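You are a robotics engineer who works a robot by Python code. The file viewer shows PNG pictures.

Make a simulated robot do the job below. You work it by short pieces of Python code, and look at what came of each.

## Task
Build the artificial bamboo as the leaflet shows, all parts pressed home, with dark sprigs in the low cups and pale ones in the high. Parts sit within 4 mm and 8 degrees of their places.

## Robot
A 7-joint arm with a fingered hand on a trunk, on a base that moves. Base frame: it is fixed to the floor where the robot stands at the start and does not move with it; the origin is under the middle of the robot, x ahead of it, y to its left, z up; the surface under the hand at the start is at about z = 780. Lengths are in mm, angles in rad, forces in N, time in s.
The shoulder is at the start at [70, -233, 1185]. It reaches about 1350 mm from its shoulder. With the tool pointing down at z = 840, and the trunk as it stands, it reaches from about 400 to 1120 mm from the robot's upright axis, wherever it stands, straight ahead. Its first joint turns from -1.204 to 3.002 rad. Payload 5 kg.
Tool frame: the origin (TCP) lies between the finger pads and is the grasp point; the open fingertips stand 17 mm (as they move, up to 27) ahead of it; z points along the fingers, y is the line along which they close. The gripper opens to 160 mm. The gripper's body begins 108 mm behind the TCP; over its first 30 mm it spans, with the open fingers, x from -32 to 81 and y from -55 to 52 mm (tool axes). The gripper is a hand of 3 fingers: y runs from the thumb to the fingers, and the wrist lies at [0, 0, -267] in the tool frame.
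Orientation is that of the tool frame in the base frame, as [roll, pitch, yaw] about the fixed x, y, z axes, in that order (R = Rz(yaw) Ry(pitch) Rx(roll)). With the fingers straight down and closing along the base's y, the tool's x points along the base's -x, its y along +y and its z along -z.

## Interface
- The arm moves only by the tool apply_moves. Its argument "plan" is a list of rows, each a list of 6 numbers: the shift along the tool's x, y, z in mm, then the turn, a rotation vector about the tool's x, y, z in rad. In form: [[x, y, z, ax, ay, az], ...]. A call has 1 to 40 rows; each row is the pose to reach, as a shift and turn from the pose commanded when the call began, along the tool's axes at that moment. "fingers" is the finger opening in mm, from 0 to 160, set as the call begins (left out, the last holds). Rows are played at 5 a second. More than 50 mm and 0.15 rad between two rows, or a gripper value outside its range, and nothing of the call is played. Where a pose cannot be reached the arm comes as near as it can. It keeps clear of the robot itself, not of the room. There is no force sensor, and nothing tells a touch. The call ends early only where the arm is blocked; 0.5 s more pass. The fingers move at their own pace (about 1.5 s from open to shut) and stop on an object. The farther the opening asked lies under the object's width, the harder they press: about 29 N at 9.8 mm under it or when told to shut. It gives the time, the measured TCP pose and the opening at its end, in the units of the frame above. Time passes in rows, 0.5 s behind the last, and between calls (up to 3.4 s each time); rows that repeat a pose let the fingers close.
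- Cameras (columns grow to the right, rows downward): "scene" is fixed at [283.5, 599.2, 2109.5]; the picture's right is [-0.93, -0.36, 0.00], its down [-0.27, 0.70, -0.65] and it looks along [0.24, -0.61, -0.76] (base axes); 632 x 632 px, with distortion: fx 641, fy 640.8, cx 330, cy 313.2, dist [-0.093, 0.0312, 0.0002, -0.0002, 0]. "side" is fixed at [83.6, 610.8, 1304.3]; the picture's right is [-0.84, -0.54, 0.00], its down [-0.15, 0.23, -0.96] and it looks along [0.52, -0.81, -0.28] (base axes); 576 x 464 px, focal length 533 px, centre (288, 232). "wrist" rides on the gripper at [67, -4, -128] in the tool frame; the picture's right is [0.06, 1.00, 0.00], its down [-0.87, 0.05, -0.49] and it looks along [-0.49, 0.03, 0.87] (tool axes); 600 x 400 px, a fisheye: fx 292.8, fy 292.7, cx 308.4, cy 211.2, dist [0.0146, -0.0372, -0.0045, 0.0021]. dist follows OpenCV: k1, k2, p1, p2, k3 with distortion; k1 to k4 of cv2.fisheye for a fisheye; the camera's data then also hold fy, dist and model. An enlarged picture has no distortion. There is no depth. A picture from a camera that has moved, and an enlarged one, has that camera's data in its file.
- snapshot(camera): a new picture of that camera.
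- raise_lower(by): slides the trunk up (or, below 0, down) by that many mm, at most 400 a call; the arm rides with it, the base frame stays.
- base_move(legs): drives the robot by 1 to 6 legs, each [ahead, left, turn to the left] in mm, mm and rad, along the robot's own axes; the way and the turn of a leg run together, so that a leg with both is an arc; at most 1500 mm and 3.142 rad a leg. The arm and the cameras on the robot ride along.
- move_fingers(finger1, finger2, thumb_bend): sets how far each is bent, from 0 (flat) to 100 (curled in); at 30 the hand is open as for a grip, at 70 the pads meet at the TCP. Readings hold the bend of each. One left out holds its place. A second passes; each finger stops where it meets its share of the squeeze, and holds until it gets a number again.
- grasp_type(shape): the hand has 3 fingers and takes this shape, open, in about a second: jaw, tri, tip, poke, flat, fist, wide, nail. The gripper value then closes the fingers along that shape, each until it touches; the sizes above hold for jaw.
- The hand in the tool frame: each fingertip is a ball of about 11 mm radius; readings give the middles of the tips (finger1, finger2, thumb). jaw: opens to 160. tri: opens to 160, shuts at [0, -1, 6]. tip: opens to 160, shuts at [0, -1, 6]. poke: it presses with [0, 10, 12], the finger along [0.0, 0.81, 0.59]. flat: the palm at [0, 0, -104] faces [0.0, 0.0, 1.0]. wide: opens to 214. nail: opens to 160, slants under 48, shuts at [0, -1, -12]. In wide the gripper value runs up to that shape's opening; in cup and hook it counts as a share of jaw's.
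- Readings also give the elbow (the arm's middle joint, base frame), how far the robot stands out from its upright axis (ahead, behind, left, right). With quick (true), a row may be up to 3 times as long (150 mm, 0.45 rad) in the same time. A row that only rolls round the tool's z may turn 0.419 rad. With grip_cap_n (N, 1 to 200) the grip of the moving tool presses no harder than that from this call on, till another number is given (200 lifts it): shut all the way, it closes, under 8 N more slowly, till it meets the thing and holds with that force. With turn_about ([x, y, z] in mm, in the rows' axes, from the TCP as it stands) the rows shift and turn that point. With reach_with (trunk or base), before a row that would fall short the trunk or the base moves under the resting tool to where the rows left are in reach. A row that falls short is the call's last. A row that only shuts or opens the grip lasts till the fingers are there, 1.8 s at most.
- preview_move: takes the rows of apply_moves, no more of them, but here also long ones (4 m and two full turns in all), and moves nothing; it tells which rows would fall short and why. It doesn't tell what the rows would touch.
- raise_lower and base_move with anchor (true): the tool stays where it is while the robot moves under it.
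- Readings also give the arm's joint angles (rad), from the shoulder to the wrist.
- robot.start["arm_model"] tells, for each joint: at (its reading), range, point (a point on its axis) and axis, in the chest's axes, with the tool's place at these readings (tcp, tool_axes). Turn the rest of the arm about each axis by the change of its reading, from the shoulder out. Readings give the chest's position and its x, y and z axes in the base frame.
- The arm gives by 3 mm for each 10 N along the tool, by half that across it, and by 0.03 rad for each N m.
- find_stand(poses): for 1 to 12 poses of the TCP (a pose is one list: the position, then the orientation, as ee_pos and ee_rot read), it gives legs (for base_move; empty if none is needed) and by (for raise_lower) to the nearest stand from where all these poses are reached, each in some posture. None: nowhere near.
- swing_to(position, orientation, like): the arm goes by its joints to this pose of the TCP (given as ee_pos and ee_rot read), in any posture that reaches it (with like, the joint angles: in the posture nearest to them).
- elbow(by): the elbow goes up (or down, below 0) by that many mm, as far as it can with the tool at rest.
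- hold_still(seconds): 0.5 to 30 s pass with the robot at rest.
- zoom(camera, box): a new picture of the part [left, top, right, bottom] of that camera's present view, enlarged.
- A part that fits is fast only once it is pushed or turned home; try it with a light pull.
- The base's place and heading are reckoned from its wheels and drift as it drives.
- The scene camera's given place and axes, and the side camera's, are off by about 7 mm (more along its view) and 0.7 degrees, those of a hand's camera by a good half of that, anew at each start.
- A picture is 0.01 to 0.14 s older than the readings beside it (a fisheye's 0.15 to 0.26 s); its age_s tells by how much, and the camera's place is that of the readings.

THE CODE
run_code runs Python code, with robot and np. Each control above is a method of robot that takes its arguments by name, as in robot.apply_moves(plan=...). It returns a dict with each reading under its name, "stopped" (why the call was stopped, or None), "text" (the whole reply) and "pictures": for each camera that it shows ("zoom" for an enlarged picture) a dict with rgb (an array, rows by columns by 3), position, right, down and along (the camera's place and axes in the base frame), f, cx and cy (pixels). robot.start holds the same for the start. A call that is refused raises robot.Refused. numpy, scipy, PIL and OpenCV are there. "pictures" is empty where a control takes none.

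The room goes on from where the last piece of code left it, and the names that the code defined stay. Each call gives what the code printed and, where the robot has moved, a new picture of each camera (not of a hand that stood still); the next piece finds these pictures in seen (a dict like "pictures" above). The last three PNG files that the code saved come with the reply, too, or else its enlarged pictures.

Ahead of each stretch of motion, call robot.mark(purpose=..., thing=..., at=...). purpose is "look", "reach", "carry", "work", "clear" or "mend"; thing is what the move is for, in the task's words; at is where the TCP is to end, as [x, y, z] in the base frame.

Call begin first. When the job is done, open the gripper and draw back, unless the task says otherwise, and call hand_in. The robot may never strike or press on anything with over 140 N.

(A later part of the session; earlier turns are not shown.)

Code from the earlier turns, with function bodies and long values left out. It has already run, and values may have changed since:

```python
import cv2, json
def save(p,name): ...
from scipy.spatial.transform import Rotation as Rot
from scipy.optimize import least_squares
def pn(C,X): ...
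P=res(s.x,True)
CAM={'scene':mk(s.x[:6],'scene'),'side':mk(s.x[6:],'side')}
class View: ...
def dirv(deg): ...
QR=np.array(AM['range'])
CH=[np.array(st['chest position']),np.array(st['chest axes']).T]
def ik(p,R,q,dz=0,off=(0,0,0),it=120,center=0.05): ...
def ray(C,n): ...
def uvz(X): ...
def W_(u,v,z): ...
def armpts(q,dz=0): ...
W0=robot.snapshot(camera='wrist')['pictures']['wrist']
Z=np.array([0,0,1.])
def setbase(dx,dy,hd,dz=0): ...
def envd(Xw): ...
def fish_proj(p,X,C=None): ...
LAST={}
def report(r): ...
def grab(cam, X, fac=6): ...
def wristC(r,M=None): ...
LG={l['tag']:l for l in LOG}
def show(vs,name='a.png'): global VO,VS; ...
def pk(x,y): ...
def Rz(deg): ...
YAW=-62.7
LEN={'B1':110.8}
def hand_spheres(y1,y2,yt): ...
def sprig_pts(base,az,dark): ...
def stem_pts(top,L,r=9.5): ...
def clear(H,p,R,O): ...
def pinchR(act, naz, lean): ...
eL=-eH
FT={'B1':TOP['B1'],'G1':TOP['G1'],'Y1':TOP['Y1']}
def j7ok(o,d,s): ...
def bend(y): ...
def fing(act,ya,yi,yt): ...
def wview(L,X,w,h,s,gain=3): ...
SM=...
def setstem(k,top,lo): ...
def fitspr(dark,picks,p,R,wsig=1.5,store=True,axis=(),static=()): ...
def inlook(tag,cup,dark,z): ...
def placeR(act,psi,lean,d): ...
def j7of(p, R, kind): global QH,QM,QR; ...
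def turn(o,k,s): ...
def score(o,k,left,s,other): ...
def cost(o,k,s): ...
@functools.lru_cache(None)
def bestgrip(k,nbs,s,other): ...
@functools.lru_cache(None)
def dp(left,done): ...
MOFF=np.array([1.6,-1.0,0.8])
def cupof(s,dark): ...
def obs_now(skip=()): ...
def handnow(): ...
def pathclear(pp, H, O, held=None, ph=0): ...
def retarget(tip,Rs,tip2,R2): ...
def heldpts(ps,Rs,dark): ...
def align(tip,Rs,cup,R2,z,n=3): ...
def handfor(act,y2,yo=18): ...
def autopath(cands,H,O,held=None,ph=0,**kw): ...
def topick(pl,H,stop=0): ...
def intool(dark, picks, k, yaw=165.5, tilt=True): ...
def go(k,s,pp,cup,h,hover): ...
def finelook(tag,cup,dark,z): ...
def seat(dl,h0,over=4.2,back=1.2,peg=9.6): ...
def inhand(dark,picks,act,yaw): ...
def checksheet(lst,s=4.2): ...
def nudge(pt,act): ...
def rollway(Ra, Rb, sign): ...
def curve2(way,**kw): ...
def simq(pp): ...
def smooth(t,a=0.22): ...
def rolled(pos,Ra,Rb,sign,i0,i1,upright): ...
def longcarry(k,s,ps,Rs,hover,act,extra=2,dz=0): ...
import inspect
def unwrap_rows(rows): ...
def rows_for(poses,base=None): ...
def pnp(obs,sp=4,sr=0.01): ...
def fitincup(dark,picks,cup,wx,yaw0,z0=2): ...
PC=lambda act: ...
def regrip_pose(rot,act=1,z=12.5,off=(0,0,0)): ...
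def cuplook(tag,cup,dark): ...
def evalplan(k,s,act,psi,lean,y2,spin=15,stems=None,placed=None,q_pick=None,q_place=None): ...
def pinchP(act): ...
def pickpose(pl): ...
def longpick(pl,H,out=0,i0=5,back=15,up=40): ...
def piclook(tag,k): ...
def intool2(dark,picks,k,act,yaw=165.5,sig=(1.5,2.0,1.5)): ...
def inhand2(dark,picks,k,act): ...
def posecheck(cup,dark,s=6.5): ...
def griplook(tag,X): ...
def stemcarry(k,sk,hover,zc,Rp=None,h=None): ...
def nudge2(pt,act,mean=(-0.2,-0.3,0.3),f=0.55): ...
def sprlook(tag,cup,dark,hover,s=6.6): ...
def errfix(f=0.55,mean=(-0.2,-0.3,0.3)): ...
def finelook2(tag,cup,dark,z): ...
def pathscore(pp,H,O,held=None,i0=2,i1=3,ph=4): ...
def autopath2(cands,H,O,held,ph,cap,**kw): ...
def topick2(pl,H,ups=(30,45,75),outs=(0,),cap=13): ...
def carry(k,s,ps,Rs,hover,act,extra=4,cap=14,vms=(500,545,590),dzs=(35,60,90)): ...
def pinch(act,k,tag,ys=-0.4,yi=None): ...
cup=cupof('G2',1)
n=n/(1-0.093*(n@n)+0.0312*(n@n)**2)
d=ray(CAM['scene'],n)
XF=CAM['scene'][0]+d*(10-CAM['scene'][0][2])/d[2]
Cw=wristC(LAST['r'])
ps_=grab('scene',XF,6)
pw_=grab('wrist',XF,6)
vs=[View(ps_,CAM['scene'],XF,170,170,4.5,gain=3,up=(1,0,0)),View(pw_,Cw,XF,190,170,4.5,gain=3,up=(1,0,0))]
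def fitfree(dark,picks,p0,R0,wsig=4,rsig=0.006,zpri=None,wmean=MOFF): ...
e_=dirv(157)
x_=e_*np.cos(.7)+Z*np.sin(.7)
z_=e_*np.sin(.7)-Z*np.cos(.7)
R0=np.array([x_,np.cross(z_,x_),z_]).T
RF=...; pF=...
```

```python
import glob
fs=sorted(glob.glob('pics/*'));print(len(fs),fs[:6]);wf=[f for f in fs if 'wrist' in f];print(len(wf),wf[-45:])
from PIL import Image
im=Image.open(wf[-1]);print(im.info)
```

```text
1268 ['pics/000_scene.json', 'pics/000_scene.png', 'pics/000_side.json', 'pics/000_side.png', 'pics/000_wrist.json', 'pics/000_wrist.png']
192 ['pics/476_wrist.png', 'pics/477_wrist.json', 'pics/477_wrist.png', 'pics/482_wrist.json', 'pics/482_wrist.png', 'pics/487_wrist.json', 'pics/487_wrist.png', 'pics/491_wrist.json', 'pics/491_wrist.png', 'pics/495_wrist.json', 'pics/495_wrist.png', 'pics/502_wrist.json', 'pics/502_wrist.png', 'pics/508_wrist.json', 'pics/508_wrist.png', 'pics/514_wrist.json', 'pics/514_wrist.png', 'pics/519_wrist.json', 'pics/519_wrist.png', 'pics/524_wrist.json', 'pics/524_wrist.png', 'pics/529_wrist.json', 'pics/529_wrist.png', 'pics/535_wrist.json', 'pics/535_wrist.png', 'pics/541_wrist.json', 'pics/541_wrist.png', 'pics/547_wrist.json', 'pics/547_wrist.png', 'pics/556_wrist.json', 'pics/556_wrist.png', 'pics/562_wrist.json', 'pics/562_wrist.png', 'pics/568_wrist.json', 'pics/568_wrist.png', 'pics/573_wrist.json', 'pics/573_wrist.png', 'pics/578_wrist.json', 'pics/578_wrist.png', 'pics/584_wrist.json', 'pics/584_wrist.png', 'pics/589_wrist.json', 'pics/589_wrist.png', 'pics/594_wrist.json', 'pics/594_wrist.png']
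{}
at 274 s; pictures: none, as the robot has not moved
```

```python
import json
WP=[]
for f in [f for f in wf if f.endswith('json')]:
    d_=json.load(open(f));d_['file']=f[:-5]+'.png';WP.append(d_)
print(WP[-1])
gx,gy=np.meshgrid(np.arange(-1100,700,4.),np.arange(1300,-1100,-4.));G=np.stack([gx,gy,0*gx],-1)
def floorview(d_):
    im=np.array(Image.open(d_['file']).convert('RGB'));C=(np.array(d_['position']),np.array([d_['right'],d_['down'],d_['along']]).T)
    uv=fish_proj(W0,G.reshape(-1,3),C).reshape(G.shape[0],G.shape[1],2).astype(np.float32)
    o=cv2.remap(im,uv[...,0],uv[...,1],cv2.INTER_LINEAR);ok=(uv[...,0]>5)&(uv[...,0]<595)&(uv[...,1]>2)&(uv[...,1]<398)&(np.hypot(uv[...,0]-308,uv[...,1]-211)<295);return o*ok[...,None],ok
reg=(gx<300)&(gx>-700)&(gy>100)&(gy<1000);reg2=(gx<0)&(gx>-700)&(gy<100)&(gy>-800)
sc=[]
for i,d_ in enumerate(WP):
    o,ok=floorview(d_);sc.append((i,d_['file'],round(ok[reg].mean(),2),round(ok[reg2].mean(),2)))
print([s_ for s_ in sc if s_[2]>0.15 or s_[3]>0.3])
```

```text
{'position': [525.7, -103.8, 1145.6], 'right': [0.8246, 0.5601, 0.0799], 'down': [0.4373, -0.7207, 0.5379], 'along': [0.3588, -0.4085, -0.8393], 'f': 292.8, 'cx': 308.4, 'cy': 211.2, 'fy': 292.7, 'dist': [0.0146, -0.0372, -0.0045, 0.0021], 'model': 'fisheye', 'age_s': 0.198, 'file': 'pics/594_wrist.png'}
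[(0, 'pics/000_wrist.png', np.float64(0.25), np.float64(0.0)), (1, 'pics/001_wrist.png', np.float64(0.25), np.float64(0.0)), (2, 'pics/059_wrist.png', np.float64(0.25), np.float64(0.0)), (3, 'pics/062_wrist.png', np.float64(0.25), np.float64(0.0)), (4, 'pics/064_wrist.png', np.float64(0.25), np.float64(0.0)), (5, 'pics/070_wrist.png', np.float64(0.38), np.float64(0.01)), (6, 'pics/076_wrist.png', np.float64(0.25), np.float64(0.06)), (25, 'pics/189_wrist.png', np.float64(1.0), np.float64(0.82)), (26, 'pics/195_wrist.png', np.float64(1.0), np.float64(0.82)), (27, 'pics/201_wrist.png', np.float64(1.0), np.float64(0.81)), (28, 'pics/206_wrist.png', np.float64(1.0), np.float64(0.82)), (29, 'pics/211_wrist.png', np.float64(1.0), np.float64(0.81)), (38, 'pics/266_wrist.png', np.float64(1.0), np.float64(1.0)), (39, 'pics/272_wrist.png', np.float64(1.0), np.float64(1.0)), (40, 'pics/277_wrist.png', np.float64(1.0), np.float64(1.0)), (58, 'pics/393_wrist.png', np.float64(0.0), np.float64(0.38)), (61, 'pics/413_wrist.png', np.float64(1.0), np.float64(0.25)), (62, 'pics/418_wrist.png', np.float64(0.98), np.float64(0.05)), (63, 'pics/423_wrist.png', np.float64(0.98), np.float64(0.05)), (64, 'pics/431_wrist.png', np.float64(0.98), np.float64(0.05)), (65, 'pics/439_wrist.png', np.float64(0.98), np.float64(0.05)), (81, 'pics/514_wrist.png', np.float64(1.0), np.float64(1.0)), (82, 'pics/519_wrist.png', np.float64(1.0), np.float64(0.99)), (83, 'pics/524_wrist.png', np.float64(1.0), np.float64(0.98)), (84, 'pics/529_wrist.png', np.float64(1.0), np.float64(0.98)), (93, 'pics/584_wrist.png', np.float64(0.0), np.float64(0.56)), (94, 'pics/589_wrist.png', np.float64(0.0), np.float64(0.4)), (95, 'pics/594_wrist.png', np.float64(0.0), np.float64(0.4))]
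at 274 s; pictures: none, as the robot has not moved
```

```python
def fmap(i):
    o,ok=floorview(WP[i]);o=np.ascontiguousarray(np.clip((o/255.*2.2)**0.8*255,0,255).astype(np.uint8));f=lambda x,y:(int((x+1100)/4),int((1300-y)/4))
    for x in range(-1000,700,250): cv2.line(o,f(x,1300),f(x,1270),(255,255,0));cv2.putText(o,str(x),f(x-50,1220),0,0.35,(255,255,0))
    for y in range(-1000,1300,250): cv2.line(o,f(-1100,y),f(-1070,y),(255,255,0));cv2.putText(o,str(y),f(-1060,y-15),0,0.35,(255,255,0))
    cv2.circle(o,f(-19,98),70,(255,0,0));cv2.circle(o,f(75,445),70,(0,255,0));cv2.circle(o,f(237,-152),3,(255,0,255));return o
save(np.hstack([fmap(i) for i in(25,39,61,82)]),'a.png')
ims=[np.array(Image.open(WP[i]['file']).convert('RGB')) for i in(25,39,61,82)]
save(np.clip((np.vstack([np.hstack(ims[:2]),np.hstack(ims[2:])])/255.*2)**0.8*255,0,255).astype(np.uint8),'b.png')
```

```text
at 274 s; pictures: a.png, b.png
```

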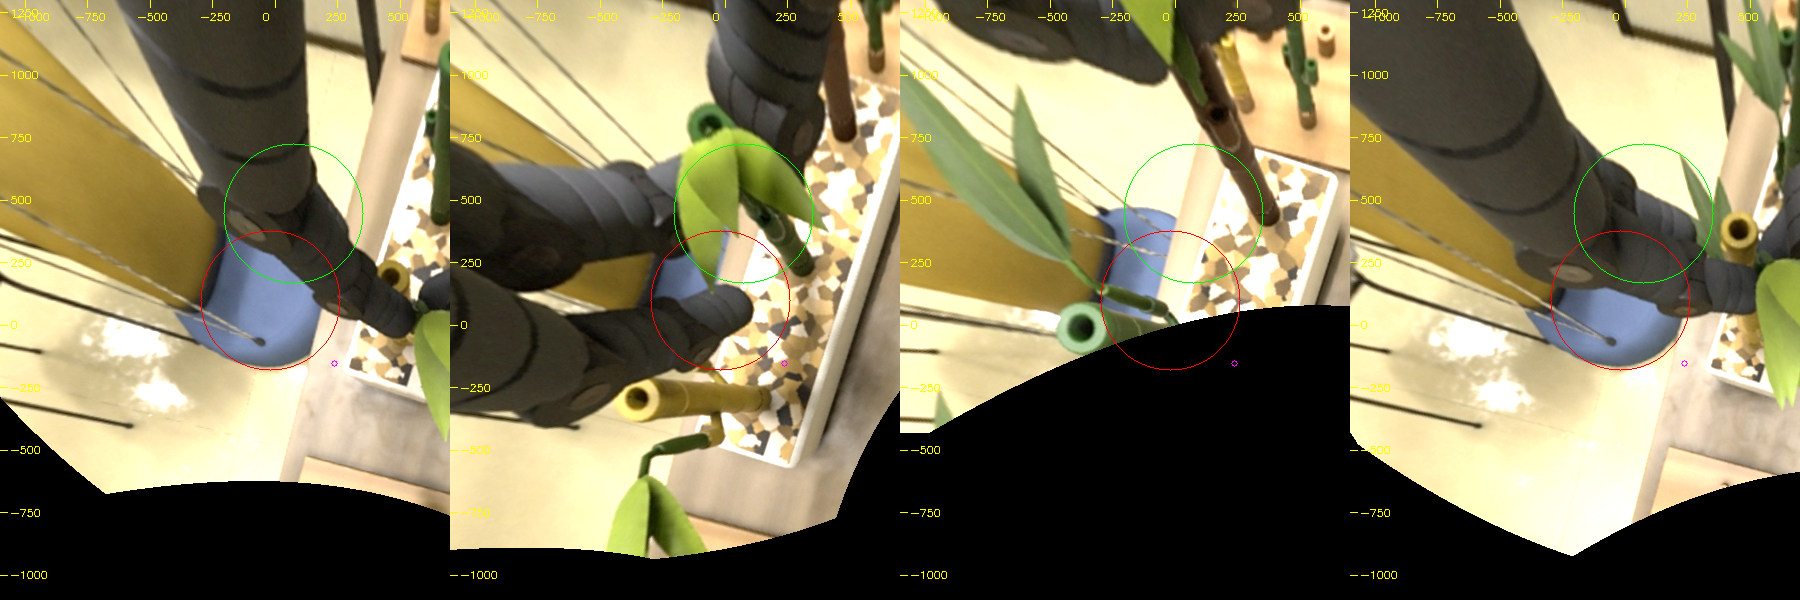

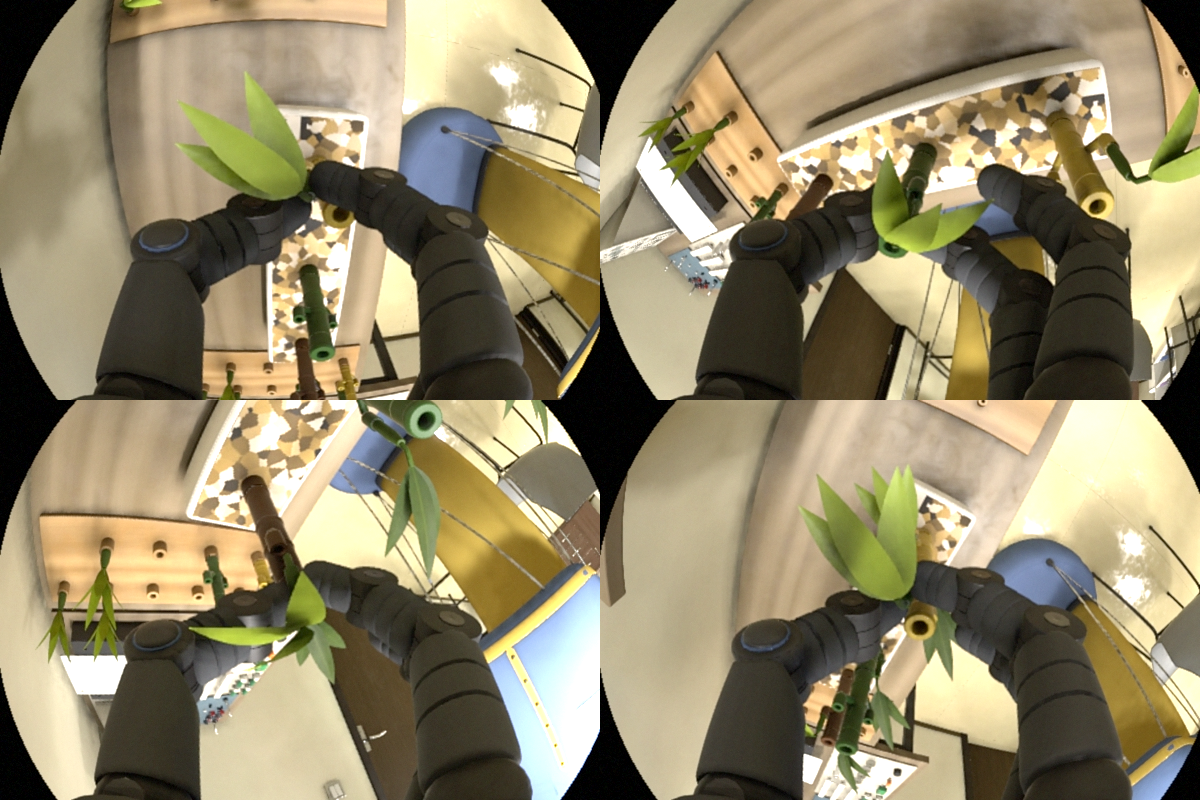

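```python
def rpy(R): return [float(x) for x in Rot.from_matrix(R).as_euler('xyz')]
AZF=np.degrees(np.arctan2(RF[1,2],RF[0,2]));print('leaves toward',AZF)
def floorpose(p,R,act,lean,flip=0,zs=12):
    # pinch across the sprig's plane; lean>0: hand toward the leaves
    az=np.degrees(np.arctan2(R[1,2],R[0,2]));naz=az-90 if not flip else az+90
    Rg=pinchR(act,naz,lean if not flip else -lean);return p+R@[0,0,zs]-Rg@pinchP(act),Rg
for act in(1,-1):
    for flip in(0,1):
        for lean in(-40,-25,-10,58):
            g,Rg=floorpose(pF,RF,act,lean,flip);H=handfor(act,40);low=(g[2]+H[:,:3]@Rg[2]-H[:,3]).min()
            idle=Rg@[-15*act,40,6]
            try: fs=robot.find_stand(poses=[[*map(float,g),*rpy(Rg)]]);txt=fs['text'].replace('\n',' | ')
            except Exception as e: txt=str(e)
            print(act,flip,lean,'floor',round(low),'idle',idle.round(),'cam',(Rg@[67,-4,-128]).round(),txt)
```

```text
leaves toward 156.10703452987036
1 0 -40 floor -17 idle [ 32.  11. -27.] cam [ 49.  10. 135.] legs: [] | by: -400.0
1 0 -25 floor -8 idle [ 38.   8. -19.] cam [ 16.  25. 141.] legs: [] | by: -300.0
1 0 -10 floor 3 idle [ 41.   7. -11.] cam [-18.  40. 138.] legs: [] | by: -200.0
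1 0 58 floor 6 idle [30. 12. 28.] cam [-116.   83.   22.] legs: [[-75.0, 150.0, 0.0]] | by: -300.0
1 1 -40 floor 6 idle [-37.  -9.  20.] cam [104. -78.  64.] legs: [] | by: -300.0
1 1 -25 floor 7 idle [-41.  -7.  11.] cam [ 85. -69.  94.] legs: [] | by: -300.0
1 1 -10 floor 8 idle [-43.  -6.   2.] cam [ 59. -58. 119.] legs: [] | by: -200.0
1 1 58 floor -28 idle [-23. -15. -33.] cam [-86.   6. 116.] legs: [[-150.0, 150.0, 0.0]] | by: -300.0
-1 0 -40 floor 6 idle [-19.  33.  20.] cam [ 17. -64. 128.] legs: [] | by: -300.0
-1 0 -25 floor 7 idle [-22.  35.  11.] cam [-15. -50. 135.] legs: [] | by: -300.0
-1 0 -10 floor 8 idle [-24.  36.   2.] cam [-47. -36. 132.] legs: [] | by: -200.0
-1 0 58 floor -28 idle [ -5.  27. -33.] cam [-143.    6.   23.] legs: [[-75.0, 150.0, 0.0]] | by: -300.0
-1 1 -40 floor -17 idle [ 13. -31. -27.] cam [130.  -1.  63.] legs: [] | by: -300.0
-1 1 -25 floor -8 idle [ 19. -34. -19.] cam [111.   8.  92.] legs: [] | by: -300.0
-1 1 -10 floor 3 idle [ 23. -35. -11.] cam [ 87.  19. 114.] legs: [] | by: -200.0
-1 1 58 floor 6 idle [ 12. -30.  28.] cam [-51.  80. 109.] legs: [[0.0, 225.0, 0.0]] | by: -300.0
at 274 s; pictures: scene, wrist, side
```

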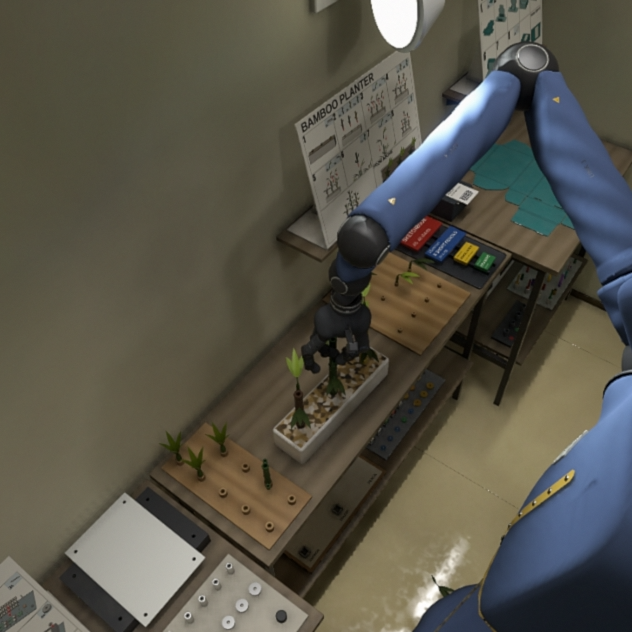

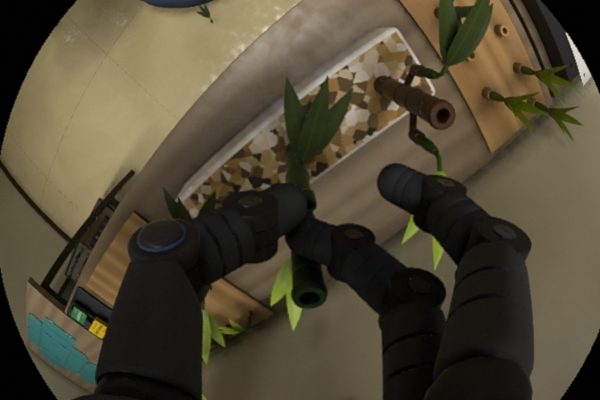

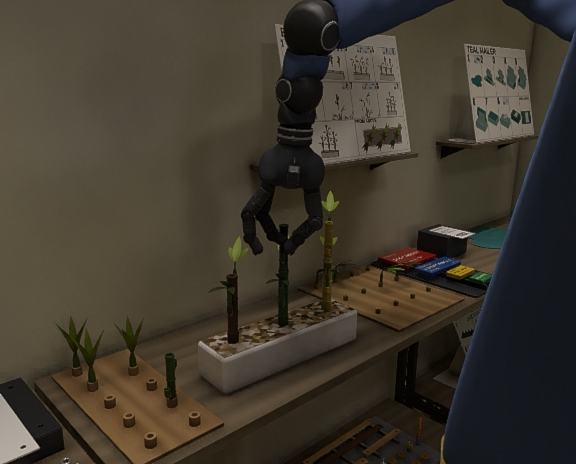

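```python
dzc=LAST['r']['chest position'][2]-CH[0][2]
def iksols(p,R,dz,n=60,off=(0,0,0),seed=0):
    rng=np.random.default_rng(seed);out=[]
    for i in range(n):
        q,e,m_,pts_=ik(p,R,rng.uniform(QR[:,0],QR[:,1]),dz,off,it=70,center=0.03)
        if e<1 and not any(np.abs(q-o[0]).max()<0.35 for o in out): out.append((q,m_,pts_))
    return out
O=obs_now([])
for act,flip in((1,0),(-1,1)):
    g,Rg=floorpose(pF,RF,act,58,flip);Rl=RF.T@Rg;pl_=RF.T@(g-pF)
    for s_ in('G2','Y2'):
        for dy in(-20,0,20):
            Rs_=Rz(YAW+180+dy);h=cupof(s_,1)+Rs_@pl_;Rh=Rs_@Rl
            print(act,s_,dy,'axis',Rh[:,2].round(2),[(y2,round(min(clear(handfor(act,y2,10),h+Z*z,Rh,O) for z in(0,8,18)),1)) for y2 in(12,25,40,60,90)])
    Rs_=Rz(YAW+180);h=cupof('G2',1)+Rs_@pl_;Rh=Rs_@Rl
    for q,m_,pts_ in iksols(h-MOFF,Rh,dzc): S,r_,_,_=armpts(q,dzc);print('   ',q,round(m_,2),'elbow',pts_[3].round(),round((envd(S)-r_)[:15].min()))
    print(robot.find_stand(poses=[[*map(float,h),*rpy(Rh)]])['text'])
```

```text
1 G2 -20 axis [ 0.12 -0.99 -0.01] [(12, -10.9), (25, -9.9), (40, -11.2), (60, -8.3), (90, -9.8)]
1 G2 0 axis [ 0.45 -0.89 -0.01] [(12, -10.8), (25, -7.5), (40, 1.3), (60, 5.5), (90, 4.2)]
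1 G2 20 axis [ 0.73 -0.69 -0.01] [(12, -10.8), (25, -7.5), (40, 3.1), (60, 3.1), (90, -6.1)]
1 Y2 -20 axis [ 0.12 -0.99 -0.01] [(12, -11.9), (25, -9.5), (40, -9.9), (60, -8.7), (90, -9.8)]
1 Y2 0 axis [ 0.45 -0.89 -0.01] [(12, -11.0), (25, -7.9), (40, 1.3), (60, 5.5), (90, 4.1)]
1 Y2 20 axis [ 0.73 -0.69 -0.01] [(12, -11.1), (25, -7.8), (40, 3.2), (60, 3.2), (90, 3.2)]
    [-0.02 -0.4  -0.68  2.06  1.34  0.22  1.47] 0.0 elbow [ 67.  81. 787.] 394
legs: [[0.0, 150.0, 0.0]]
by: 100.0
-1 G2 -20 axis [ 0.24 -0.97 -0.01] [(12, -10.9), (25, -9.9), (40, -9.9), (60, -9.9), (90, -9.9)]
-1 G2 0 axis [ 0.56 -0.83 -0.01] [(12, -11.9), (25, -7.6), (40, -1.2), (60, 2.9), (90, 1.8)]
-1 G2 20 axis [ 0.81 -0.59 -0.01] [(12, -10.9), (25, -10.4), (40, -8.0), (60, -7.3), (90, -6.2)]
-1 Y2 -20 axis [ 0.24 -0.97 -0.01] [(12, -10.8), (25, -10.8), (40, -10.8), (60, -10.8), (90, -10.8)]
-1 Y2 0 axis [ 0.56 -0.83 -0.01] [(12, -11.4), (25, -7.2), (40, -0.7), (60, 3.1), (90, 2.3)]
-1 Y2 20 axis [ 0.81 -0.59 -0.01] [(12, -12.1), (25, -10.8), (40, -6.5), (60, -8.9), (90, -5.5)]
legs: [[0.0, 150.0, 0.0]]
by: 0.0
at 274 s; pictures: scene, wrist, side
```

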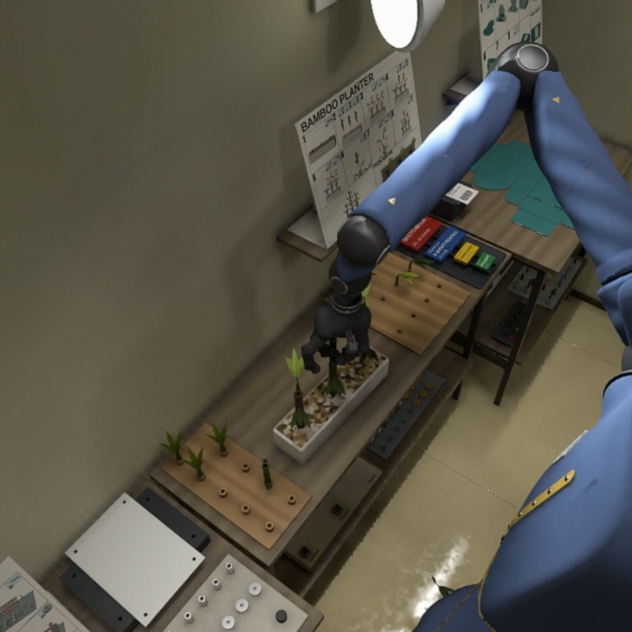

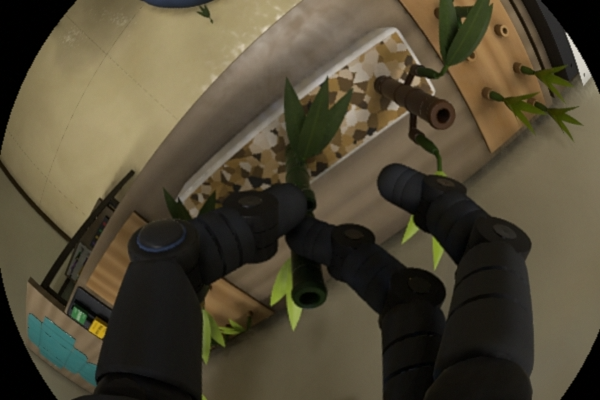

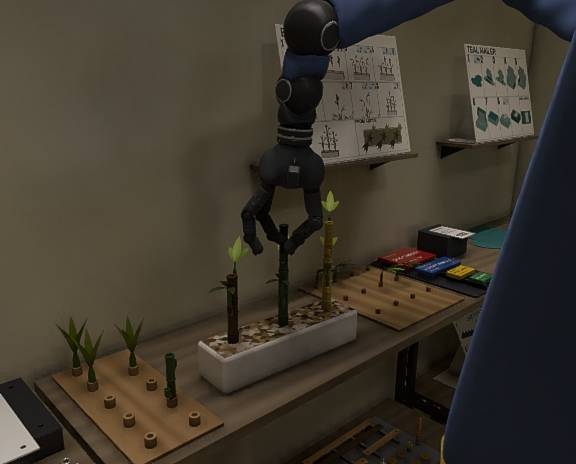

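```python
LFT=dirv(-15.4+90)
def torso_clear(pts_,off):
    c=np.array([-19.4,97.6])+np.array(off)[:2];S=np.array([pts_[3]*(1-t)+pts_[4]*t for t in(0,.5,1)]+[pts_[5]]);return np.linalg.norm(S[:,:2]-c,axis=1).min()
for act,flip in((1,0),(-1,1)):
    g,Rg=floorpose(pF,RF,act,58,flip);Rl=RF.T@Rg;pl_=RF.T@(g-pF)
    for s_ in('G2','Y2'):
        for dy in(0,20,40,60,80,100):
            Rs_=Rz(YAW+180+dy);h=cupof(s_,1)+Rs_@pl_;Rh=Rs_@Rl
            cl=[(y2,round(min(clear(handfor(act,y2,10),h+Z*z,Rh,O) for z in(0,8,18)),1)) for y2 in(30,45,60,80)];b=max(cl,key=lambda a:a[1])
            if b[1]<2: continue
            print(act,s_,dy,b)
            for sh in(0,250):
                for dz_ in(0,200):
                    so=[(q.round(1).tolist(),round(m_,2),pts_[3].round().tolist(),round(torso_clear(pts_,LFT*sh))) for q,m_,pts_ in iksols(h-MOFF,Rh,dz_,n=14,off=LFT*sh) if m_>0.12 and torso_clear(pts_,LFT*sh)>290]
                    if so: print('      shift',sh,'dz',dz_,so[:2])
```

```text
1 G2 0 (60, 5.5)
1 G2 20 (45, 3.1)
1 Y2 0 (60, 5.5)
1 Y2 20 (45, 3.2)
-1 G2 0 (60, 2.9)
-1 Y2 0 (60, 3.1)
      shift 250 dz 200 [([-0.3, 0.1, -0.1, 2.0, 0.9, -0.2, -2.3], np.float64(0.49), [-82.0, 66.0, 958.0], 302)]
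at 274 s; pictures: none, as the robot has not moved
```

```python
for act,flip in((1,0),(-1,1)):
    g,Rg=floorpose(pF,RF,act,58,flip)
    for sh in(260,340,420):
        for dz_ in(-300,-450,-600):
            so=[(q.round(1).tolist(),round(float(m_),2),pts_[3].round().tolist(),pts_[4].round().tolist()) for q,m_,pts_ in iksols(g,Rg,dz_,n=30,off=LFT*sh) if m_>0.12]
            so.sort(key=lambda a:-a[1])
            for s__ in so[:4]: print(act,'shift',sh,'dz',dz_,s__)
```

```text
1 shift 260 dz -300 ([-0.7, 0.4, -0.2, 1.5, 0.3, 0.2, -0.4], 0.47, [-289.0, -19.0, 576.0], [-40.0, -49.0, 231.0])
1 shift 260 dz -300 ([-0.7, 0.1, 0.3, 1.5, -0.3, 0.2, -0.8], 0.45, [-259.0, 146.0, 539.0], [-41.0, -56.0, 233.0])
1 shift 260 dz -300 ([2.8, 2.4, 2.1, 1.4, 1.0, -0.1, 0.1], 0.18, [-167.0, -214.0, 595.0], [-57.0, -59.0, 214.0])
1 shift 260 dz -300 ([-0.4, -0.2, 0.9, 1.4, -0.8, 0.0, -1.2], 0.16, [-127.0, 261.0, 495.0], [-52.0, -55.0, 220.0])
1 shift 260 dz -450 ([2.7, 2.2, 2.1, 1.8, 1.0, -0.2, -0.1], 0.31, [-197.0, -290.0, 541.0], [-63.0, -66.0, 205.0])
1 shift 260 dz -450 ([-0.3, 1.0, -1.3, 1.8, 1.2, -0.3, -0.0], 0.31, [-149.0, -316.0, 539.0], [-65.0, -70.0, 202.0])
1 shift 260 dz -450 ([-0.9, 0.5, -0.2, 1.8, 0.4, -0.0, -0.4], 0.27, [-357.0, -77.0, 516.0], [-54.0, -54.0, 217.0])
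1 shift 260 dz -450 ([-0.7, -0.1, 0.6, 1.8, -0.5, -0.0, -0.8], 0.26, [-272.0, 251.0, 420.0], [-55.0, -53.0, 215.0])
1 shift 260 dz -600 ([2.6, 2.0, 2.1, 2.1, 1.2, -0.3, -0.2], 0.3, [-190.0, -354.0, 487.0], [-67.0, -68.0, 196.0])
1 shift 260 dz -600 ([-0.9, 1.0, -0.6, 2.2, 0.9, -0.3, -0.2], 0.25, [-280.0, -294.0, 487.0], [-65.0, -64.0, 200.0])
1 shift 260 dz -600 ([-1.0, 0.2, 0.3, 2.2, -0.2, -0.2, -0.5], 0.14, [-406.0, 119.0, 382.0], [-61.0, -56.0, 205.0])
1 shift 260 dz -600 ([-0.7, -0.3, 0.8, 2.2, -0.8, -0.2, -0.7], 0.12, [-248.0, 320.0, 282.0], [-63.0, -54.0, 198.0])
1 shift 340 dz -300 ([-0.6, 0.1, 0.5, 1.4, -0.4, 0.2, -0.8], 0.49, [-223.0, 192.0, 528.0], [-41.0, -57.0, 234.0])
1 shift 340 dz -300 ([-0.3, 0.8, -1.2, 1.3, 1.0, -0.1, 0.2], 0.48, [-127.0, -176.0, 618.0], [-57.0, -59.0, 215.0])
1 shift 340 dz -300 ([-0.7, 0.4, -0.1, 1.4, 0.2, 0.3, -0.3], 0.47, [-266.0, 25.0, 585.0], [-36.0, -46.0, 234.0])
1 shift 340 dz -300 ([-0.4, -0.1, 1.0, 1.3, -0.9, 0.0, -1.2], 0.26, [-103.0, 279.0, 479.0], [-53.0, -54.0, 219.0])
1 shift 340 dz -450 ([-0.3, 1.1, -1.3, 1.7, 1.1, -0.2, 0.1], 0.33, [-118.0, -270.0, 578.0], [-64.0, -71.0, 206.0])
1 shift 340 dz -450 ([-0.7, -0.1, 0.7, 1.8, -0.6, -0.0, -0.8], 0.33, [-240.0, 283.0, 400.0], [-55.0, -53.0, 216.0])
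1 shift 340 dz -450 ([2.7, 2.1, 2.1, 1.7, 1.0, -0.2, 0.1], 0.31, [-165.0, -248.0, 580.0], [-62.0, -65.0, 209.0])
1 shift 340 dz -450 ([-0.9, 0.6, -0.1, 1.8, 0.3, 0.0, -0.3], 0.25, [-339.0, -23.0, 533.0], [-51.0, -52.0, 221.0])
1 shift 340 dz -600 ([2.6, 1.8, 2.1, 2.1, 1.2, -0.3, 0.0], 0.3, [-141.0, -313.0, 544.0], [-65.0, -71.0, 202.0])
1 shift 340 dz -600 ([-1.0, 1.2, -0.5, 2.1, 1.0, -0.2, -0.0], 0.2, [-220.0, -270.0, 544.0], [-64.0, -66.0, 205.0])
1 shift 340 dz -600 ([-0.6, -0.2, 1.0, 2.1, -1.0, -0.2, -0.6], 0.19, [-197.0, 347.0, 241.0], [-63.0, -56.0, 199.0])
1 shift 340 dz -600 ([-1.0, 0.2, 0.5, 2.1, -0.3, -0.1, -0.4], 0.16, [-382.0, 163.0, 379.0], [-59.0, -56.0, 210.0])
1 shift 420 dz -300 ([-0.5, 0.1, 0.6, 1.3, -0.6, 0.2, -0.9], 0.52, [-173.0, 238.0, 510.0], [-41.0, -58.0, 234.0])
1 shift 420 dz -300 ([-0.3, 0.9, -1.2, 1.2, 1.0, -0.0, 0.4], 0.51, [-104.0, -117.0, 636.0], [-54.0, -54.0, 218.0])
1 shift 420 dz -300 ([-0.7, 0.5, -0.1, 1.3, 0.2, 0.3, -0.3], 0.49, [-236.0, 68.0, 592.0], [-31.0, -43.0, 236.0])
1 shift 420 dz -300 ([-0.4, -0.0, 1.0, 1.2, -0.9, 0.0, -1.2], 0.38, [-84.0, 287.0, 472.0], [-52.0, -55.0, 220.0])
1 shift 420 dz -450 ([-0.7, 0.0, 0.8, 1.7, -0.7, 0.0, -0.7], 0.44, [-221.0, 297.0, 392.0], [-53.0, -54.0, 219.0])
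1 shift 420 dz -450 ([-0.2, 1.2, -1.4, 1.6, 1.1, -0.2, 0.3], 0.32, [-76.0, -219.0, 609.0], [-62.0, -71.0, 210.0])
1 shift 420 dz -450 ([2.7, 2.0, 2.1, 1.6, 1.0, -0.1, 0.2], 0.31, [-135.0, -194.0, 611.0], [-59.0, -63.0, 213.0])
1 shift 420 dz -450 ([-0.4, -0.1, 1.1, 1.6, -1.0, -0.2, -0.9], 0.27, [-100.0, 353.0, 335.0], [-60.0, -51.0, 205.0])
1 shift 420 dz -600 ([-0.6, -0.1, 1.0, 2.0, -0.9, -0.2, -0.5], 0.35, [-210.0, 341.0, 240.0], [-61.0, -56.0, 205.0])
1 shift 420 dz -600 ([2.6, 1.7, 2.1, 2.0, 1.2, -0.2, 0.2], 0.31, [-96.0, -258.0, 588.0], [-63.0, -71.0, 207.0])
1 shift 420 dz -600 ([-0.9, 1.3, -0.6, 2.0, 1.0, -0.2, 0.2], 0.23, [-139.0, -240.0, 590.0], [-62.0, -68.0, 209.0])
1 shift 420 dz -600 ([0.1, 1.4, -1.9, 2.0, 1.3, -0.3, 0.2], 0.18, [-41.0, -274.0, 581.0], [-64.0, -75.0, 206.0])
-1 shift 260 dz -300 ([-0.7, 0.1, 0.1, 1.5, 0.1, 0.2, 1.2], 0.46, [-279.0, 106.0, 551.0], [-20.0, -3.0, 230.0])
-1 shift 260 dz -300 ([-0.4, 0.7, -1.0, 1.4, 1.0, -0.2, 1.8], 0.44, [-171.0, -184.0, 576.0], [-41.0, -14.0, 208.0])
-1 shift 260 dz -300 ([-0.6, -0.1, 0.4, 1.5, -0.2, 0.2, 0.9], 0.32, [-229.0, 214.0, 531.0], [-22.0, -7.0, 230.0])
-1 shift 260 dz -300 ([2.8, 2.4, 2.1, 1.4, 1.0, -0.2, 1.8], 0.12, [-172.0, -183.0, 576.0], [-41.0, -13.0, 208.0])
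-1 shift 260 dz -450 ([2.6, 2.3, 2.2, 1.8, 1.1, -0.3, 1.6], 0.31, [-211.0, -255.0, 511.0], [-46.0, -17.0, 198.0])
-1 shift 260 dz -450 ([-0.9, 0.1, 0.2, 1.9, 0.1, -0.0, 1.1], 0.29, [-347.0, 145.0, 462.0], [-33.0, -3.0, 215.0])
-1 shift 260 dz -600 ([2.5, 2.1, 2.2, 2.2, 1.2, -0.4, 1.5], 0.24, [-223.0, -310.0, 442.0], [-49.0, -16.0, 189.0])
-1 shift 260 dz -600 ([-1.0, -0.0, 0.3, 2.2, -0.1, -0.2, 1.2], 0.18, [-375.0, 209.0, 357.0], [-42.0, -4.0, 198.0])
-1 shift 340 dz -300 ([-0.7, 0.3, 0.1, 1.4, 0.2, 0.2, 1.3], 0.47, [-263.0, 115.0, 560.0], [-18.0, -1.0, 231.0])
-1 shift 340 dz -300 ([-0.2, 0.8, -1.3, 1.3, 1.1, -0.3, 2.0], 0.38, [-110.0, -168.0, 602.0], [-43.0, -21.0, 208.0])
-1 shift 340 dz -300 ([-0.6, -0.1, 0.6, 1.4, -0.4, 0.2, 0.9], 0.34, [-187.0, 265.0, 513.0], [-23.0, -7.0, 230.0])
-1 shift 340 dz -300 ([2.8, 2.4, 2.1, 1.3, 1.0, -0.1, 1.9], 0.2, [-153.0, -140.0, 602.0], [-39.0, -12.0, 212.0])
-1 shift 340 dz -450 ([2.6, 2.1, 2.2, 1.8, 1.1, -0.3, 1.8], 0.33, [-179.0, -221.0, 553.0], [-46.0, -20.0, 202.0])
-1 shift 340 dz -450 ([-0.7, -0.1, 0.6, 1.8, -0.4, -0.1, 1.0], 0.32, [-256.0, 299.0, 416.0], [-33.0, -2.0, 214.0])
-1 shift 340 dz -450 ([-0.9, 0.3, 0.2, 1.8, 0.1, -0.0, 1.3], 0.28, [-339.0, 136.0, 477.0], [-32.0, -3.0, 216.0])
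-1 shift 340 dz -600 ([2.5, 1.9, 2.2, 2.1, 1.2, -0.4, 1.7], 0.24, [-168.0, -286.0, 506.0], [-49.0, -22.0, 193.0])
-1 shift 340 dz -600 ([-1.0, 0.1, 0.4, 2.2, -0.2, -0.2, 1.3], 0.18, [-368.0, 215.0, 361.0], [-41.0, -6.0, 202.0])
-1 shift 420 dz -300 ([-0.7, 0.4, 0.0, 1.4, 0.2, 0.2, 1.4], 0.49, [-239.0, 127.0, 572.0], [-15.0, 2.0, 232.0])
-1 shift 420 dz -300 ([-0.5, -0.0, 0.8, 1.3, -0.6, 0.1, 0.8], 0.36, [-123.0, 315.0, 489.0], [-26.0, -6.0, 226.0])
-1 shift 420 dz -300 ([-0.1, 0.9, -1.5, 1.2, 1.1, -0.3, 2.3], 0.32, [-46.0, -132.0, 624.0], [-44.0, -29.0, 211.0])
-1 shift 420 dz -300 ([-0.3, -0.2, 1.2, 1.3, -0.9, -0.1, 0.5], 0.24, [-20.0, 347.0, 460.0], [-32.0, 1.0, 212.0])
-1 shift 420 dz -450 ([2.6, 2.1, 2.2, 1.7, 1.0, -0.3, 2.0], 0.34, [-147.0, -175.0, 590.0], [-44.0, -20.0, 207.0])
-1 shift 420 dz -450 ([-0.6, -0.1, 0.8, 1.7, -0.6, -0.1, 1.0], 0.34, [-205.0, 347.0, 388.0], [-33.0, -2.0, 214.0])
-1 shift 420 dz -450 ([-0.9, 0.4, 0.2, 1.8, 0.1, 0.0, 1.4], 0.28, [-320.0, 144.0, 494.0], [-29.0, -2.0, 219.0])
-1 shift 420 dz -450 ([-0.1, 1.1, -1.5, 1.7, 1.2, -0.4, 2.1], 0.22, [-61.0, -213.0, 588.0], [-47.0, -32.0, 203.0])
-1 shift 420 dz -600 ([2.5, 1.8, 2.1, 2.0, 1.2, -0.4, 1.9], 0.25, [-114.0, -244.0, 560.0], [-48.0, -27.0, 199.0])
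-1 shift 420 dz -600 ([-0.5, -0.2, 1.1, 2.0, -1.0, -0.3, 1.2], 0.19, [-134.0, 411.0, 214.0], [-43.0, -4.0, 194.0])
-1 shift 420 dz -600 ([-1.0, 0.2, 0.5, 2.1, -0.2, -0.2, 1.4], 0.17, [-358.0, 220.0, 375.0], [-39.0, -7.0, 207.0])
at 274 s; pictures: none, as the robot has not moved
```

```python
for act,flip in((1,0),(-1,1)):
    g,Rg=floorpose(pF,RF,act,58,flip);Rl=RF.T@Rg;pl_=RF.T@(g-pF)
    for s_ in('G2','Y2','B1'):
        for az in(165,180,195,210,225,240):
            Rs_=Rz(az);h=FT[s_]+Z*2+Rs_@pl_;Rh=Rs_@Rl
            cl=[(y2,round(min(clear(handfor(act,y2,yo),h+Z*z,Rh,O) for z in(3,10,22) for yo in(10,18)),1)) for y2 in(45,60,80)];b=max(cl,key=lambda a:a[1])
            if b[1]<3: continue
            for dz_ in(0,):
                so=[(q.round(1).tolist(),round(float(m_),2),pts_[3].round().tolist(),round(torso_clear(pts_,(0,0,0)))) for q,m_,pts_ in iksols(h-MOFF,Rh,dz_,n=16) if m_>0.15 and torso_clear(pts_,(0,0,0))>300]
                so.sort(key=lambda a:-a[1])
                print(act,s_,az,cl,so[:2])
```

```text
1 G2 165 [(45, 1.5), (60, 7.6), (80, 7.6)] []
1 G2 180 [(45, -4.3), (60, 2.3), (80, 7.6)] []
1 Y2 165 [(45, 1.5), (60, 5.9), (80, 5.9)] []
-1 G2 165 [(45, 2.9), (60, 7.6), (80, 7.6)] []
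-1 G2 180 [(45, 2.9), (60, 4.4), (80, 7.4)] []
-1 G2 195 [(45, 4.2), (60, 3.1), (80, 7.6)] []
-1 G2 210 [(45, 4.2), (60, 3.0), (80, 7.6)] [([0.0, 0.4, 0.1, 2.3, -0.9, -0.1, -1.3], 0.21, [-30.0, -395.0, 798.0], 493), ([0.1, 0.9, -0.3, 2.3, -0.3, -0.1, -1.2], 0.2, [-68.0, -583.0, 951.0], 599)]
-1 Y2 165 [(45, 2.9), (60, 7.9), (80, 3.1)] []
-1 Y2 180 [(45, 2.9), (60, 4.4), (80, -0.1)] []
-1 Y2 195 [(45, 4.5), (60, 3.1), (80, 4.6)] [([-0.1, 0.4, 0.4, 2.4, -0.9, -0.2, -1.4], 0.16, [-100.0, -344.0, 783.0], 449), ([1.2, 1.4, -2.0, 2.4, 0.6, -0.2, -1.2], 0.15, [-42.0, -706.0, 1243.0], 594)]
-1 Y2 210 [(45, 4.0), (60, 3.0), (80, 4.0)] [([-0.1, 0.6, 0.3, 2.2, -0.9, 0.1, -1.3], 0.29, [-94.0, -445.0, 833.0], 548), ([-0.2, 1.0, -0.0, 2.2, -0.3, 0.2, -1.2], 0.27, [-149.0, -608.0, 1009.0], 657)]
at 274 s; pictures: none, as the robot has not moved
```

```python
HOLD=[np.array([x,y,0]) for x,y in((607.1,147.4),(588.3,73.6),(670.7,131.1),(734.7,114.9),(716.1,41.6))]
Oh=np.array([[p[0],p[1],z,8.5] for p in HOLD for z in(795,799)])
CR=[np.array([863,82,0.]),np.array([799,98,0.]),np.array([780,25,0.])];Oc=np.array([[p[0],p[1],z,r_] for p in CR for z,r_ in((812,8),(830,8),(850,12),(870,25))])
Opl=np.array([np.r_[W_(u,v,845),25] for u in np.arange(-125,200,20) for v in(608,622,636)])
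O3=np.vstack([obs_now(['G3']),stem_pts(P['G3'],LEN['G3'],7.3),Oh,Oc,Opl])
for act,flip in((1,0),(-1,1)):
    g,Rg=floorpose(pF,RF,act,58,flip);Rl=RF.T@Rg;pl_=RF.T@(g-pF)
    for az in(135,150,165,180,195,210):
        Rs_=Rz(az);h=P['G3']+Z*2+Rs_@pl_;Rh=Rs_@Rl
        cl=[(y2,round(min(clear(handfor(act,y2,yo),h+Z*z,Rh,O3) for z in(3,10,22) for yo in(10,18)),1)) for y2 in(45,60,80)]
        H=handfor(act,60);low=(h[2]+H[:,:3]@Rh[2]-H[:,3]).min()-789
        for dz_ in(0,-150):
            so=[(q.round(1).tolist(),round(float(m_),2),pts_[3].round().tolist(),round(torso_clear(pts_,(0,0,0)))) for q,m_,pts_ in iksols(h-MOFF,Rh,dz_,n=16) if m_>0.15 and torso_clear(pts_,(0,0,0))>290]
            so.sort(key=lambda a:-a[1])
            print(act,az,cl,'low',round(low),'dz',dz_,so[:2])
```

```text
1 135 [(45, 5.9), (60, 9.3), (80, 9.3)] low 30 dz 0 []
1 135 [(45, 5.9), (60, 9.3), (80, 9.3)] low 30 dz -150 []
1 150 [(45, 5.9), (60, 9.3), (80, 9.3)] low 30 dz 0 []
1 150 [(45, 5.9), (60, 9.3), (80, 9.3)] low 30 dz -150 []
1 165 [(45, 1.5), (60, 8.3), (80, 5.5)] low 30 dz 0 []
1 165 [(45, 1.5), (60, 8.3), (80, 5.5)] low 30 dz -150 []
1 180 [(45, -4.3), (60, 2.3), (80, -1.8)] low 30 dz 0 [([0.2, 0.3, -1.2, 2.1, 1.1, -0.4, 2.1], 0.41, [82.0, -288.0, 767.0], 292)]
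1 180 [(45, -4.3), (60, 2.3), (80, -1.8)] low 30 dz -150 []
1 195 [(45, -10.0), (60, -2.9), (80, -1.9)] low 30 dz 0 [([0.6, 0.5, -1.6, 2.1, 1.0, -0.5, 2.5], 0.42, [192.0, -445.0, 872.0], 356)]
1 195 [(45, -10.0), (60, -2.9), (80, -1.9)] low 30 dz -150 [([0.6, 0.5, -1.5, 2.3, 1.0, -0.8, 2.3], 0.2, [237.0, -435.0, 739.0], 364)]
1 210 [(45, -13.2), (60, -17.6), (80, -13.6)] low 30 dz 0 [([-0.1, 0.3, -0.6, 2.1, -0.2, -0.3, 2.5], 0.4, [-47.0, -268.0, 754.0], 335)]
1 210 [(45, -13.2), (60, -17.6), (80, -13.6)] low 30 dz -150 [([0.1, 0.2, -0.5, 2.3, -0.3, -0.6, 2.6], 0.2, [30.0, -263.0, 604.0], 362)]
-1 135 [(45, 5.9), (60, 9.3), (80, 9.3)] low 30 dz 0 []
-1 135 [(45, 5.9), (60, 9.3), (80, 9.3)] low 30 dz -150 []
-1 150 [(45, 5.9), (60, 9.3), (80, 9.3)] low 30 dz 0 []
-1 150 [(45, 5.9), (60, 9.3), (80, 9.3)] low 30 dz -150 []
-1 165 [(45, 2.9), (60, 8.2), (80, 9.3)] low 30 dz 0 []
-1 165 [(45, 2.9), (60, 8.2), (80, 9.3)] low 30 dz -150 []
-1 180 [(45, 2.9), (60, 4.4), (80, 9.3)] low 30 dz 0 []
-1 180 [(45, 2.9), (60, 4.4), (80, 9.3)] low 30 dz -150 [([0.4, 0.3, -1.2, 2.3, 1.1, -0.7, -2.4], 0.21, [168.0, -334.0, 654.0], 337)]
-1 195 [(45, 5.2), (60, 3.1), (80, 9.3)] low 30 dz 0 [([0.7, 0.6, -1.7, 2.1, 0.9, -0.5, -1.7], 0.41, [223.0, -500.0, 933.0], 399), ([-0.0, 0.3, -0.7, 2.1, 0.1, -0.4, -2.0], 0.39, [-32.0, -302.0, 762.0], 334)]
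-1 195 [(45, 5.2), (60, 3.1), (80, 9.3)] low 30 dz -150 [([0.8, 0.6, -1.6, 2.3, 0.8, -0.7, -1.8], 0.2, [249.0, -510.0, 812.0], 412)]
-1 210 [(45, -3.9), (60, -3.9), (80, -3.9)] low 30 dz 0 [([0.9, 0.7, -1.8, 2.1, 0.7, -0.3, -1.4], 0.44, [251.0, -556.0, 1020.0], 480), ([0.1, 0.4, -0.7, 2.1, -0.2, -0.2, -1.8], 0.43, [8.0, -382.0, 792.0], 427)]
-1 210 [(45, -3.9), (60, -3.9), (80, -3.9)] low 30 dz -150 [([0.1, 0.1, -0.3, 2.3, -0.7, -0.5, -1.7], 0.24, [46.0, -214.0, 598.0], 318), ([0.3, 0.5, -0.7, 2.3, -0.3, -0.5, -1.6], 0.24, [83.0, -405.0, 662.0], 465)]
at 274 s; pictures: none, as the robot has not moved
```

```python
def resheet(tag,z):
    L_=LG[tag];e=eL;v=wview(L_,cup+Z*(z+38)+e*22,104,124,6.5,3.2);return v
cup=cupof('G2',1);G1d=[cupof('G1',1)+Rz(YAW+180-2.9)@SM[1][n_] for n_ in 'RML'];out=[]
for tag,z,pk_ in(('fine03',2.8,[(1173,652),(1059,44),(1173,32),(1250,61),(1517,106)]),('pr03',-9.84,[(1195,707),(1070,57),(1193,48),(1270,81)])):
    v=resheet(tag,z);VS=[v];VO=np.array([0,v.W])
    x=pnp([(X,(a-864,b)) for X,(a,b) in zip([FT['G2']]+G1d+[FT['B1']],pk_)],sp=3,sr=0.004)
    r=LG[tag]['r'];Cw=wristC(r)[0];tt=Cw+x[:3]+Rot.from_rotvec(x[3:]).as_matrix()@(np.array(r['ee_pos'])-Cw);out.append(tt);print(tag,'true TCP',tt.round(1),'cmd',LG[tag]['cmd'][0].round(1),'read',r['ee_pos'])
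print(out[1]-out[0])
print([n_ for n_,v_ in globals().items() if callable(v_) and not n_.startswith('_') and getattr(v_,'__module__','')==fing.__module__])
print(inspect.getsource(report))
```

```text
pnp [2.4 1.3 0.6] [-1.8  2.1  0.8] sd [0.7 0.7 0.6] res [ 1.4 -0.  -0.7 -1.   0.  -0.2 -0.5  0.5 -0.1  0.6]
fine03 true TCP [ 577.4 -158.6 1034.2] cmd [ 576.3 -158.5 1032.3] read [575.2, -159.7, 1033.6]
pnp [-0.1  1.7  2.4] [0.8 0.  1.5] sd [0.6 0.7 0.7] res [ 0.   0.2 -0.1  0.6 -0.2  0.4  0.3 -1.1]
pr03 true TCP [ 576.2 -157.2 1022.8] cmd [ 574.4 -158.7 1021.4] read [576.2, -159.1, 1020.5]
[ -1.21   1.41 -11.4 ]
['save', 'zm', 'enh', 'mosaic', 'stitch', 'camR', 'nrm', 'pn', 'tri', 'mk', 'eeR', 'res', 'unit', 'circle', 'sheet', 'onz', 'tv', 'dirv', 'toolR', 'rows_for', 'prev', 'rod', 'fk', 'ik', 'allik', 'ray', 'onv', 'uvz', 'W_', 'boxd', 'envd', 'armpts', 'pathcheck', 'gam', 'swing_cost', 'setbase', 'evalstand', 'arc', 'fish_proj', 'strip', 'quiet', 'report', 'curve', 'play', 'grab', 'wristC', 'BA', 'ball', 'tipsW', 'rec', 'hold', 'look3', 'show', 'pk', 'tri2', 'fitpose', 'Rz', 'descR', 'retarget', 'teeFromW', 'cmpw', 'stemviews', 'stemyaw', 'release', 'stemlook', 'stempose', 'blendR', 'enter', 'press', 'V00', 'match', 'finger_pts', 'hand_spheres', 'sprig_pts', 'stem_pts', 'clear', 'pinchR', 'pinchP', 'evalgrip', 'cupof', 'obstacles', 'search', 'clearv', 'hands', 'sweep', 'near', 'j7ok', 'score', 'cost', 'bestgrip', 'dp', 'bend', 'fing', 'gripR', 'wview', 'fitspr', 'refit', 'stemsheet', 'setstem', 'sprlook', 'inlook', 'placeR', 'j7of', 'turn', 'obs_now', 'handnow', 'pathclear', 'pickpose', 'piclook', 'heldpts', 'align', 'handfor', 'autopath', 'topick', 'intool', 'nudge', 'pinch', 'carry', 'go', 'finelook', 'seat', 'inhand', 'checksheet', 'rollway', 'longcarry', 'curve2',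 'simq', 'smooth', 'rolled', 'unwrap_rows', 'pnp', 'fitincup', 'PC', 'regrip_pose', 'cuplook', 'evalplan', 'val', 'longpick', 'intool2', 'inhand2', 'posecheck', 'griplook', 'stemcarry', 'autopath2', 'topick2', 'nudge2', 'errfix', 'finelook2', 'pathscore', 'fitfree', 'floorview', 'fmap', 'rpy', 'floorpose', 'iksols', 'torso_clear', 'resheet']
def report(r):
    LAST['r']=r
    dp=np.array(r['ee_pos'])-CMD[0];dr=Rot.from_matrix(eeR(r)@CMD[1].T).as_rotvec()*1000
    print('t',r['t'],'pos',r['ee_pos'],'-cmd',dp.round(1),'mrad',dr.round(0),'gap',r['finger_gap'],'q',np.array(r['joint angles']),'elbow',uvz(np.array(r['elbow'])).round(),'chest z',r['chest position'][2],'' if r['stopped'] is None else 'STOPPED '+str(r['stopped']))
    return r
at 274 s; pictures: none, as the robot has not moved
```

```python
def scene_onz(px,z):
    n=np.array([(px[0]-330)/641,(px[1]-313.2)/640.8]);n0=n.copy()
    for _ in range(5): r2=n@n;n=n0/(1-0.093*r2+0.0312*r2*r2)
    d=ray(CAM['scene'],n);return CAM['scene'][0]+d*(z-CAM['scene'][0][2])/d[2]
for px in((272,565),(330,485),(440,345),(512,258),(322,612)): print(px,uvz(scene_onz(px,780)).round())
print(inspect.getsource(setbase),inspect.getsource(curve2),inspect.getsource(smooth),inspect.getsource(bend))
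SH=330
gF,RgF=floorpose(pF,RF,-1,58,1);print(gF,RgF)
own=np.vstack(sprig_pts(np.zeros(3),0,1));ownF=np.c_[pF+own[:,:3]@RF.T,own[:,3]]
for lean in(52,55,58,60):
    g_,R_=floorpose(pF,RF,-1,lean,1)
    print(lean,[(y,round(clear(hand_spheres(*y),g_,R_,ownF[5:]),1),round((g_[2]+hand_spheres(*y)[:,:3]@R_[2]-hand_spheres(*y)[:,3]).min(),1)) for y in((80,22,22),(80,18,18),(80,10,10))])
```

```text
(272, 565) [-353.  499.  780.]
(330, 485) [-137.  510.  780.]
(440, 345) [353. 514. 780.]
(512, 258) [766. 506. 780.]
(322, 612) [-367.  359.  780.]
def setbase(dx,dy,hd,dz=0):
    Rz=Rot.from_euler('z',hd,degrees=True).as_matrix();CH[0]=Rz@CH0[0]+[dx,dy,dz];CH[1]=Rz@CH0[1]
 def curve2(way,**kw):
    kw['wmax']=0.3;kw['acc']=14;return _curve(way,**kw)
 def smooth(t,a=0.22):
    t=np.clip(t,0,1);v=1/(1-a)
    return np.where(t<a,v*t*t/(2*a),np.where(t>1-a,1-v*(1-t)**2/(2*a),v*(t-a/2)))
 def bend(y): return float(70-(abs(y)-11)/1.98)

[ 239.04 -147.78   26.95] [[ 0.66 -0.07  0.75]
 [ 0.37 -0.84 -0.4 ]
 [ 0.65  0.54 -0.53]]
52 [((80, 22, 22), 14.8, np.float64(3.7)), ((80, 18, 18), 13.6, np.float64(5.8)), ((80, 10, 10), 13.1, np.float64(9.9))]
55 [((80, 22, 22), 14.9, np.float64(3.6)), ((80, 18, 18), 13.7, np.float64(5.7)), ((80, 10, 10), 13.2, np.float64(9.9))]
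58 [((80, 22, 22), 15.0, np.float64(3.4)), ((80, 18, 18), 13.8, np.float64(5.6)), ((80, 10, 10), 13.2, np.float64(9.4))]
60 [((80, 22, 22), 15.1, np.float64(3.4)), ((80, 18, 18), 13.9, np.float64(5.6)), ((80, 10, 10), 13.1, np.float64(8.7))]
at 274 s; pictures: none, as the robot has not moved
```

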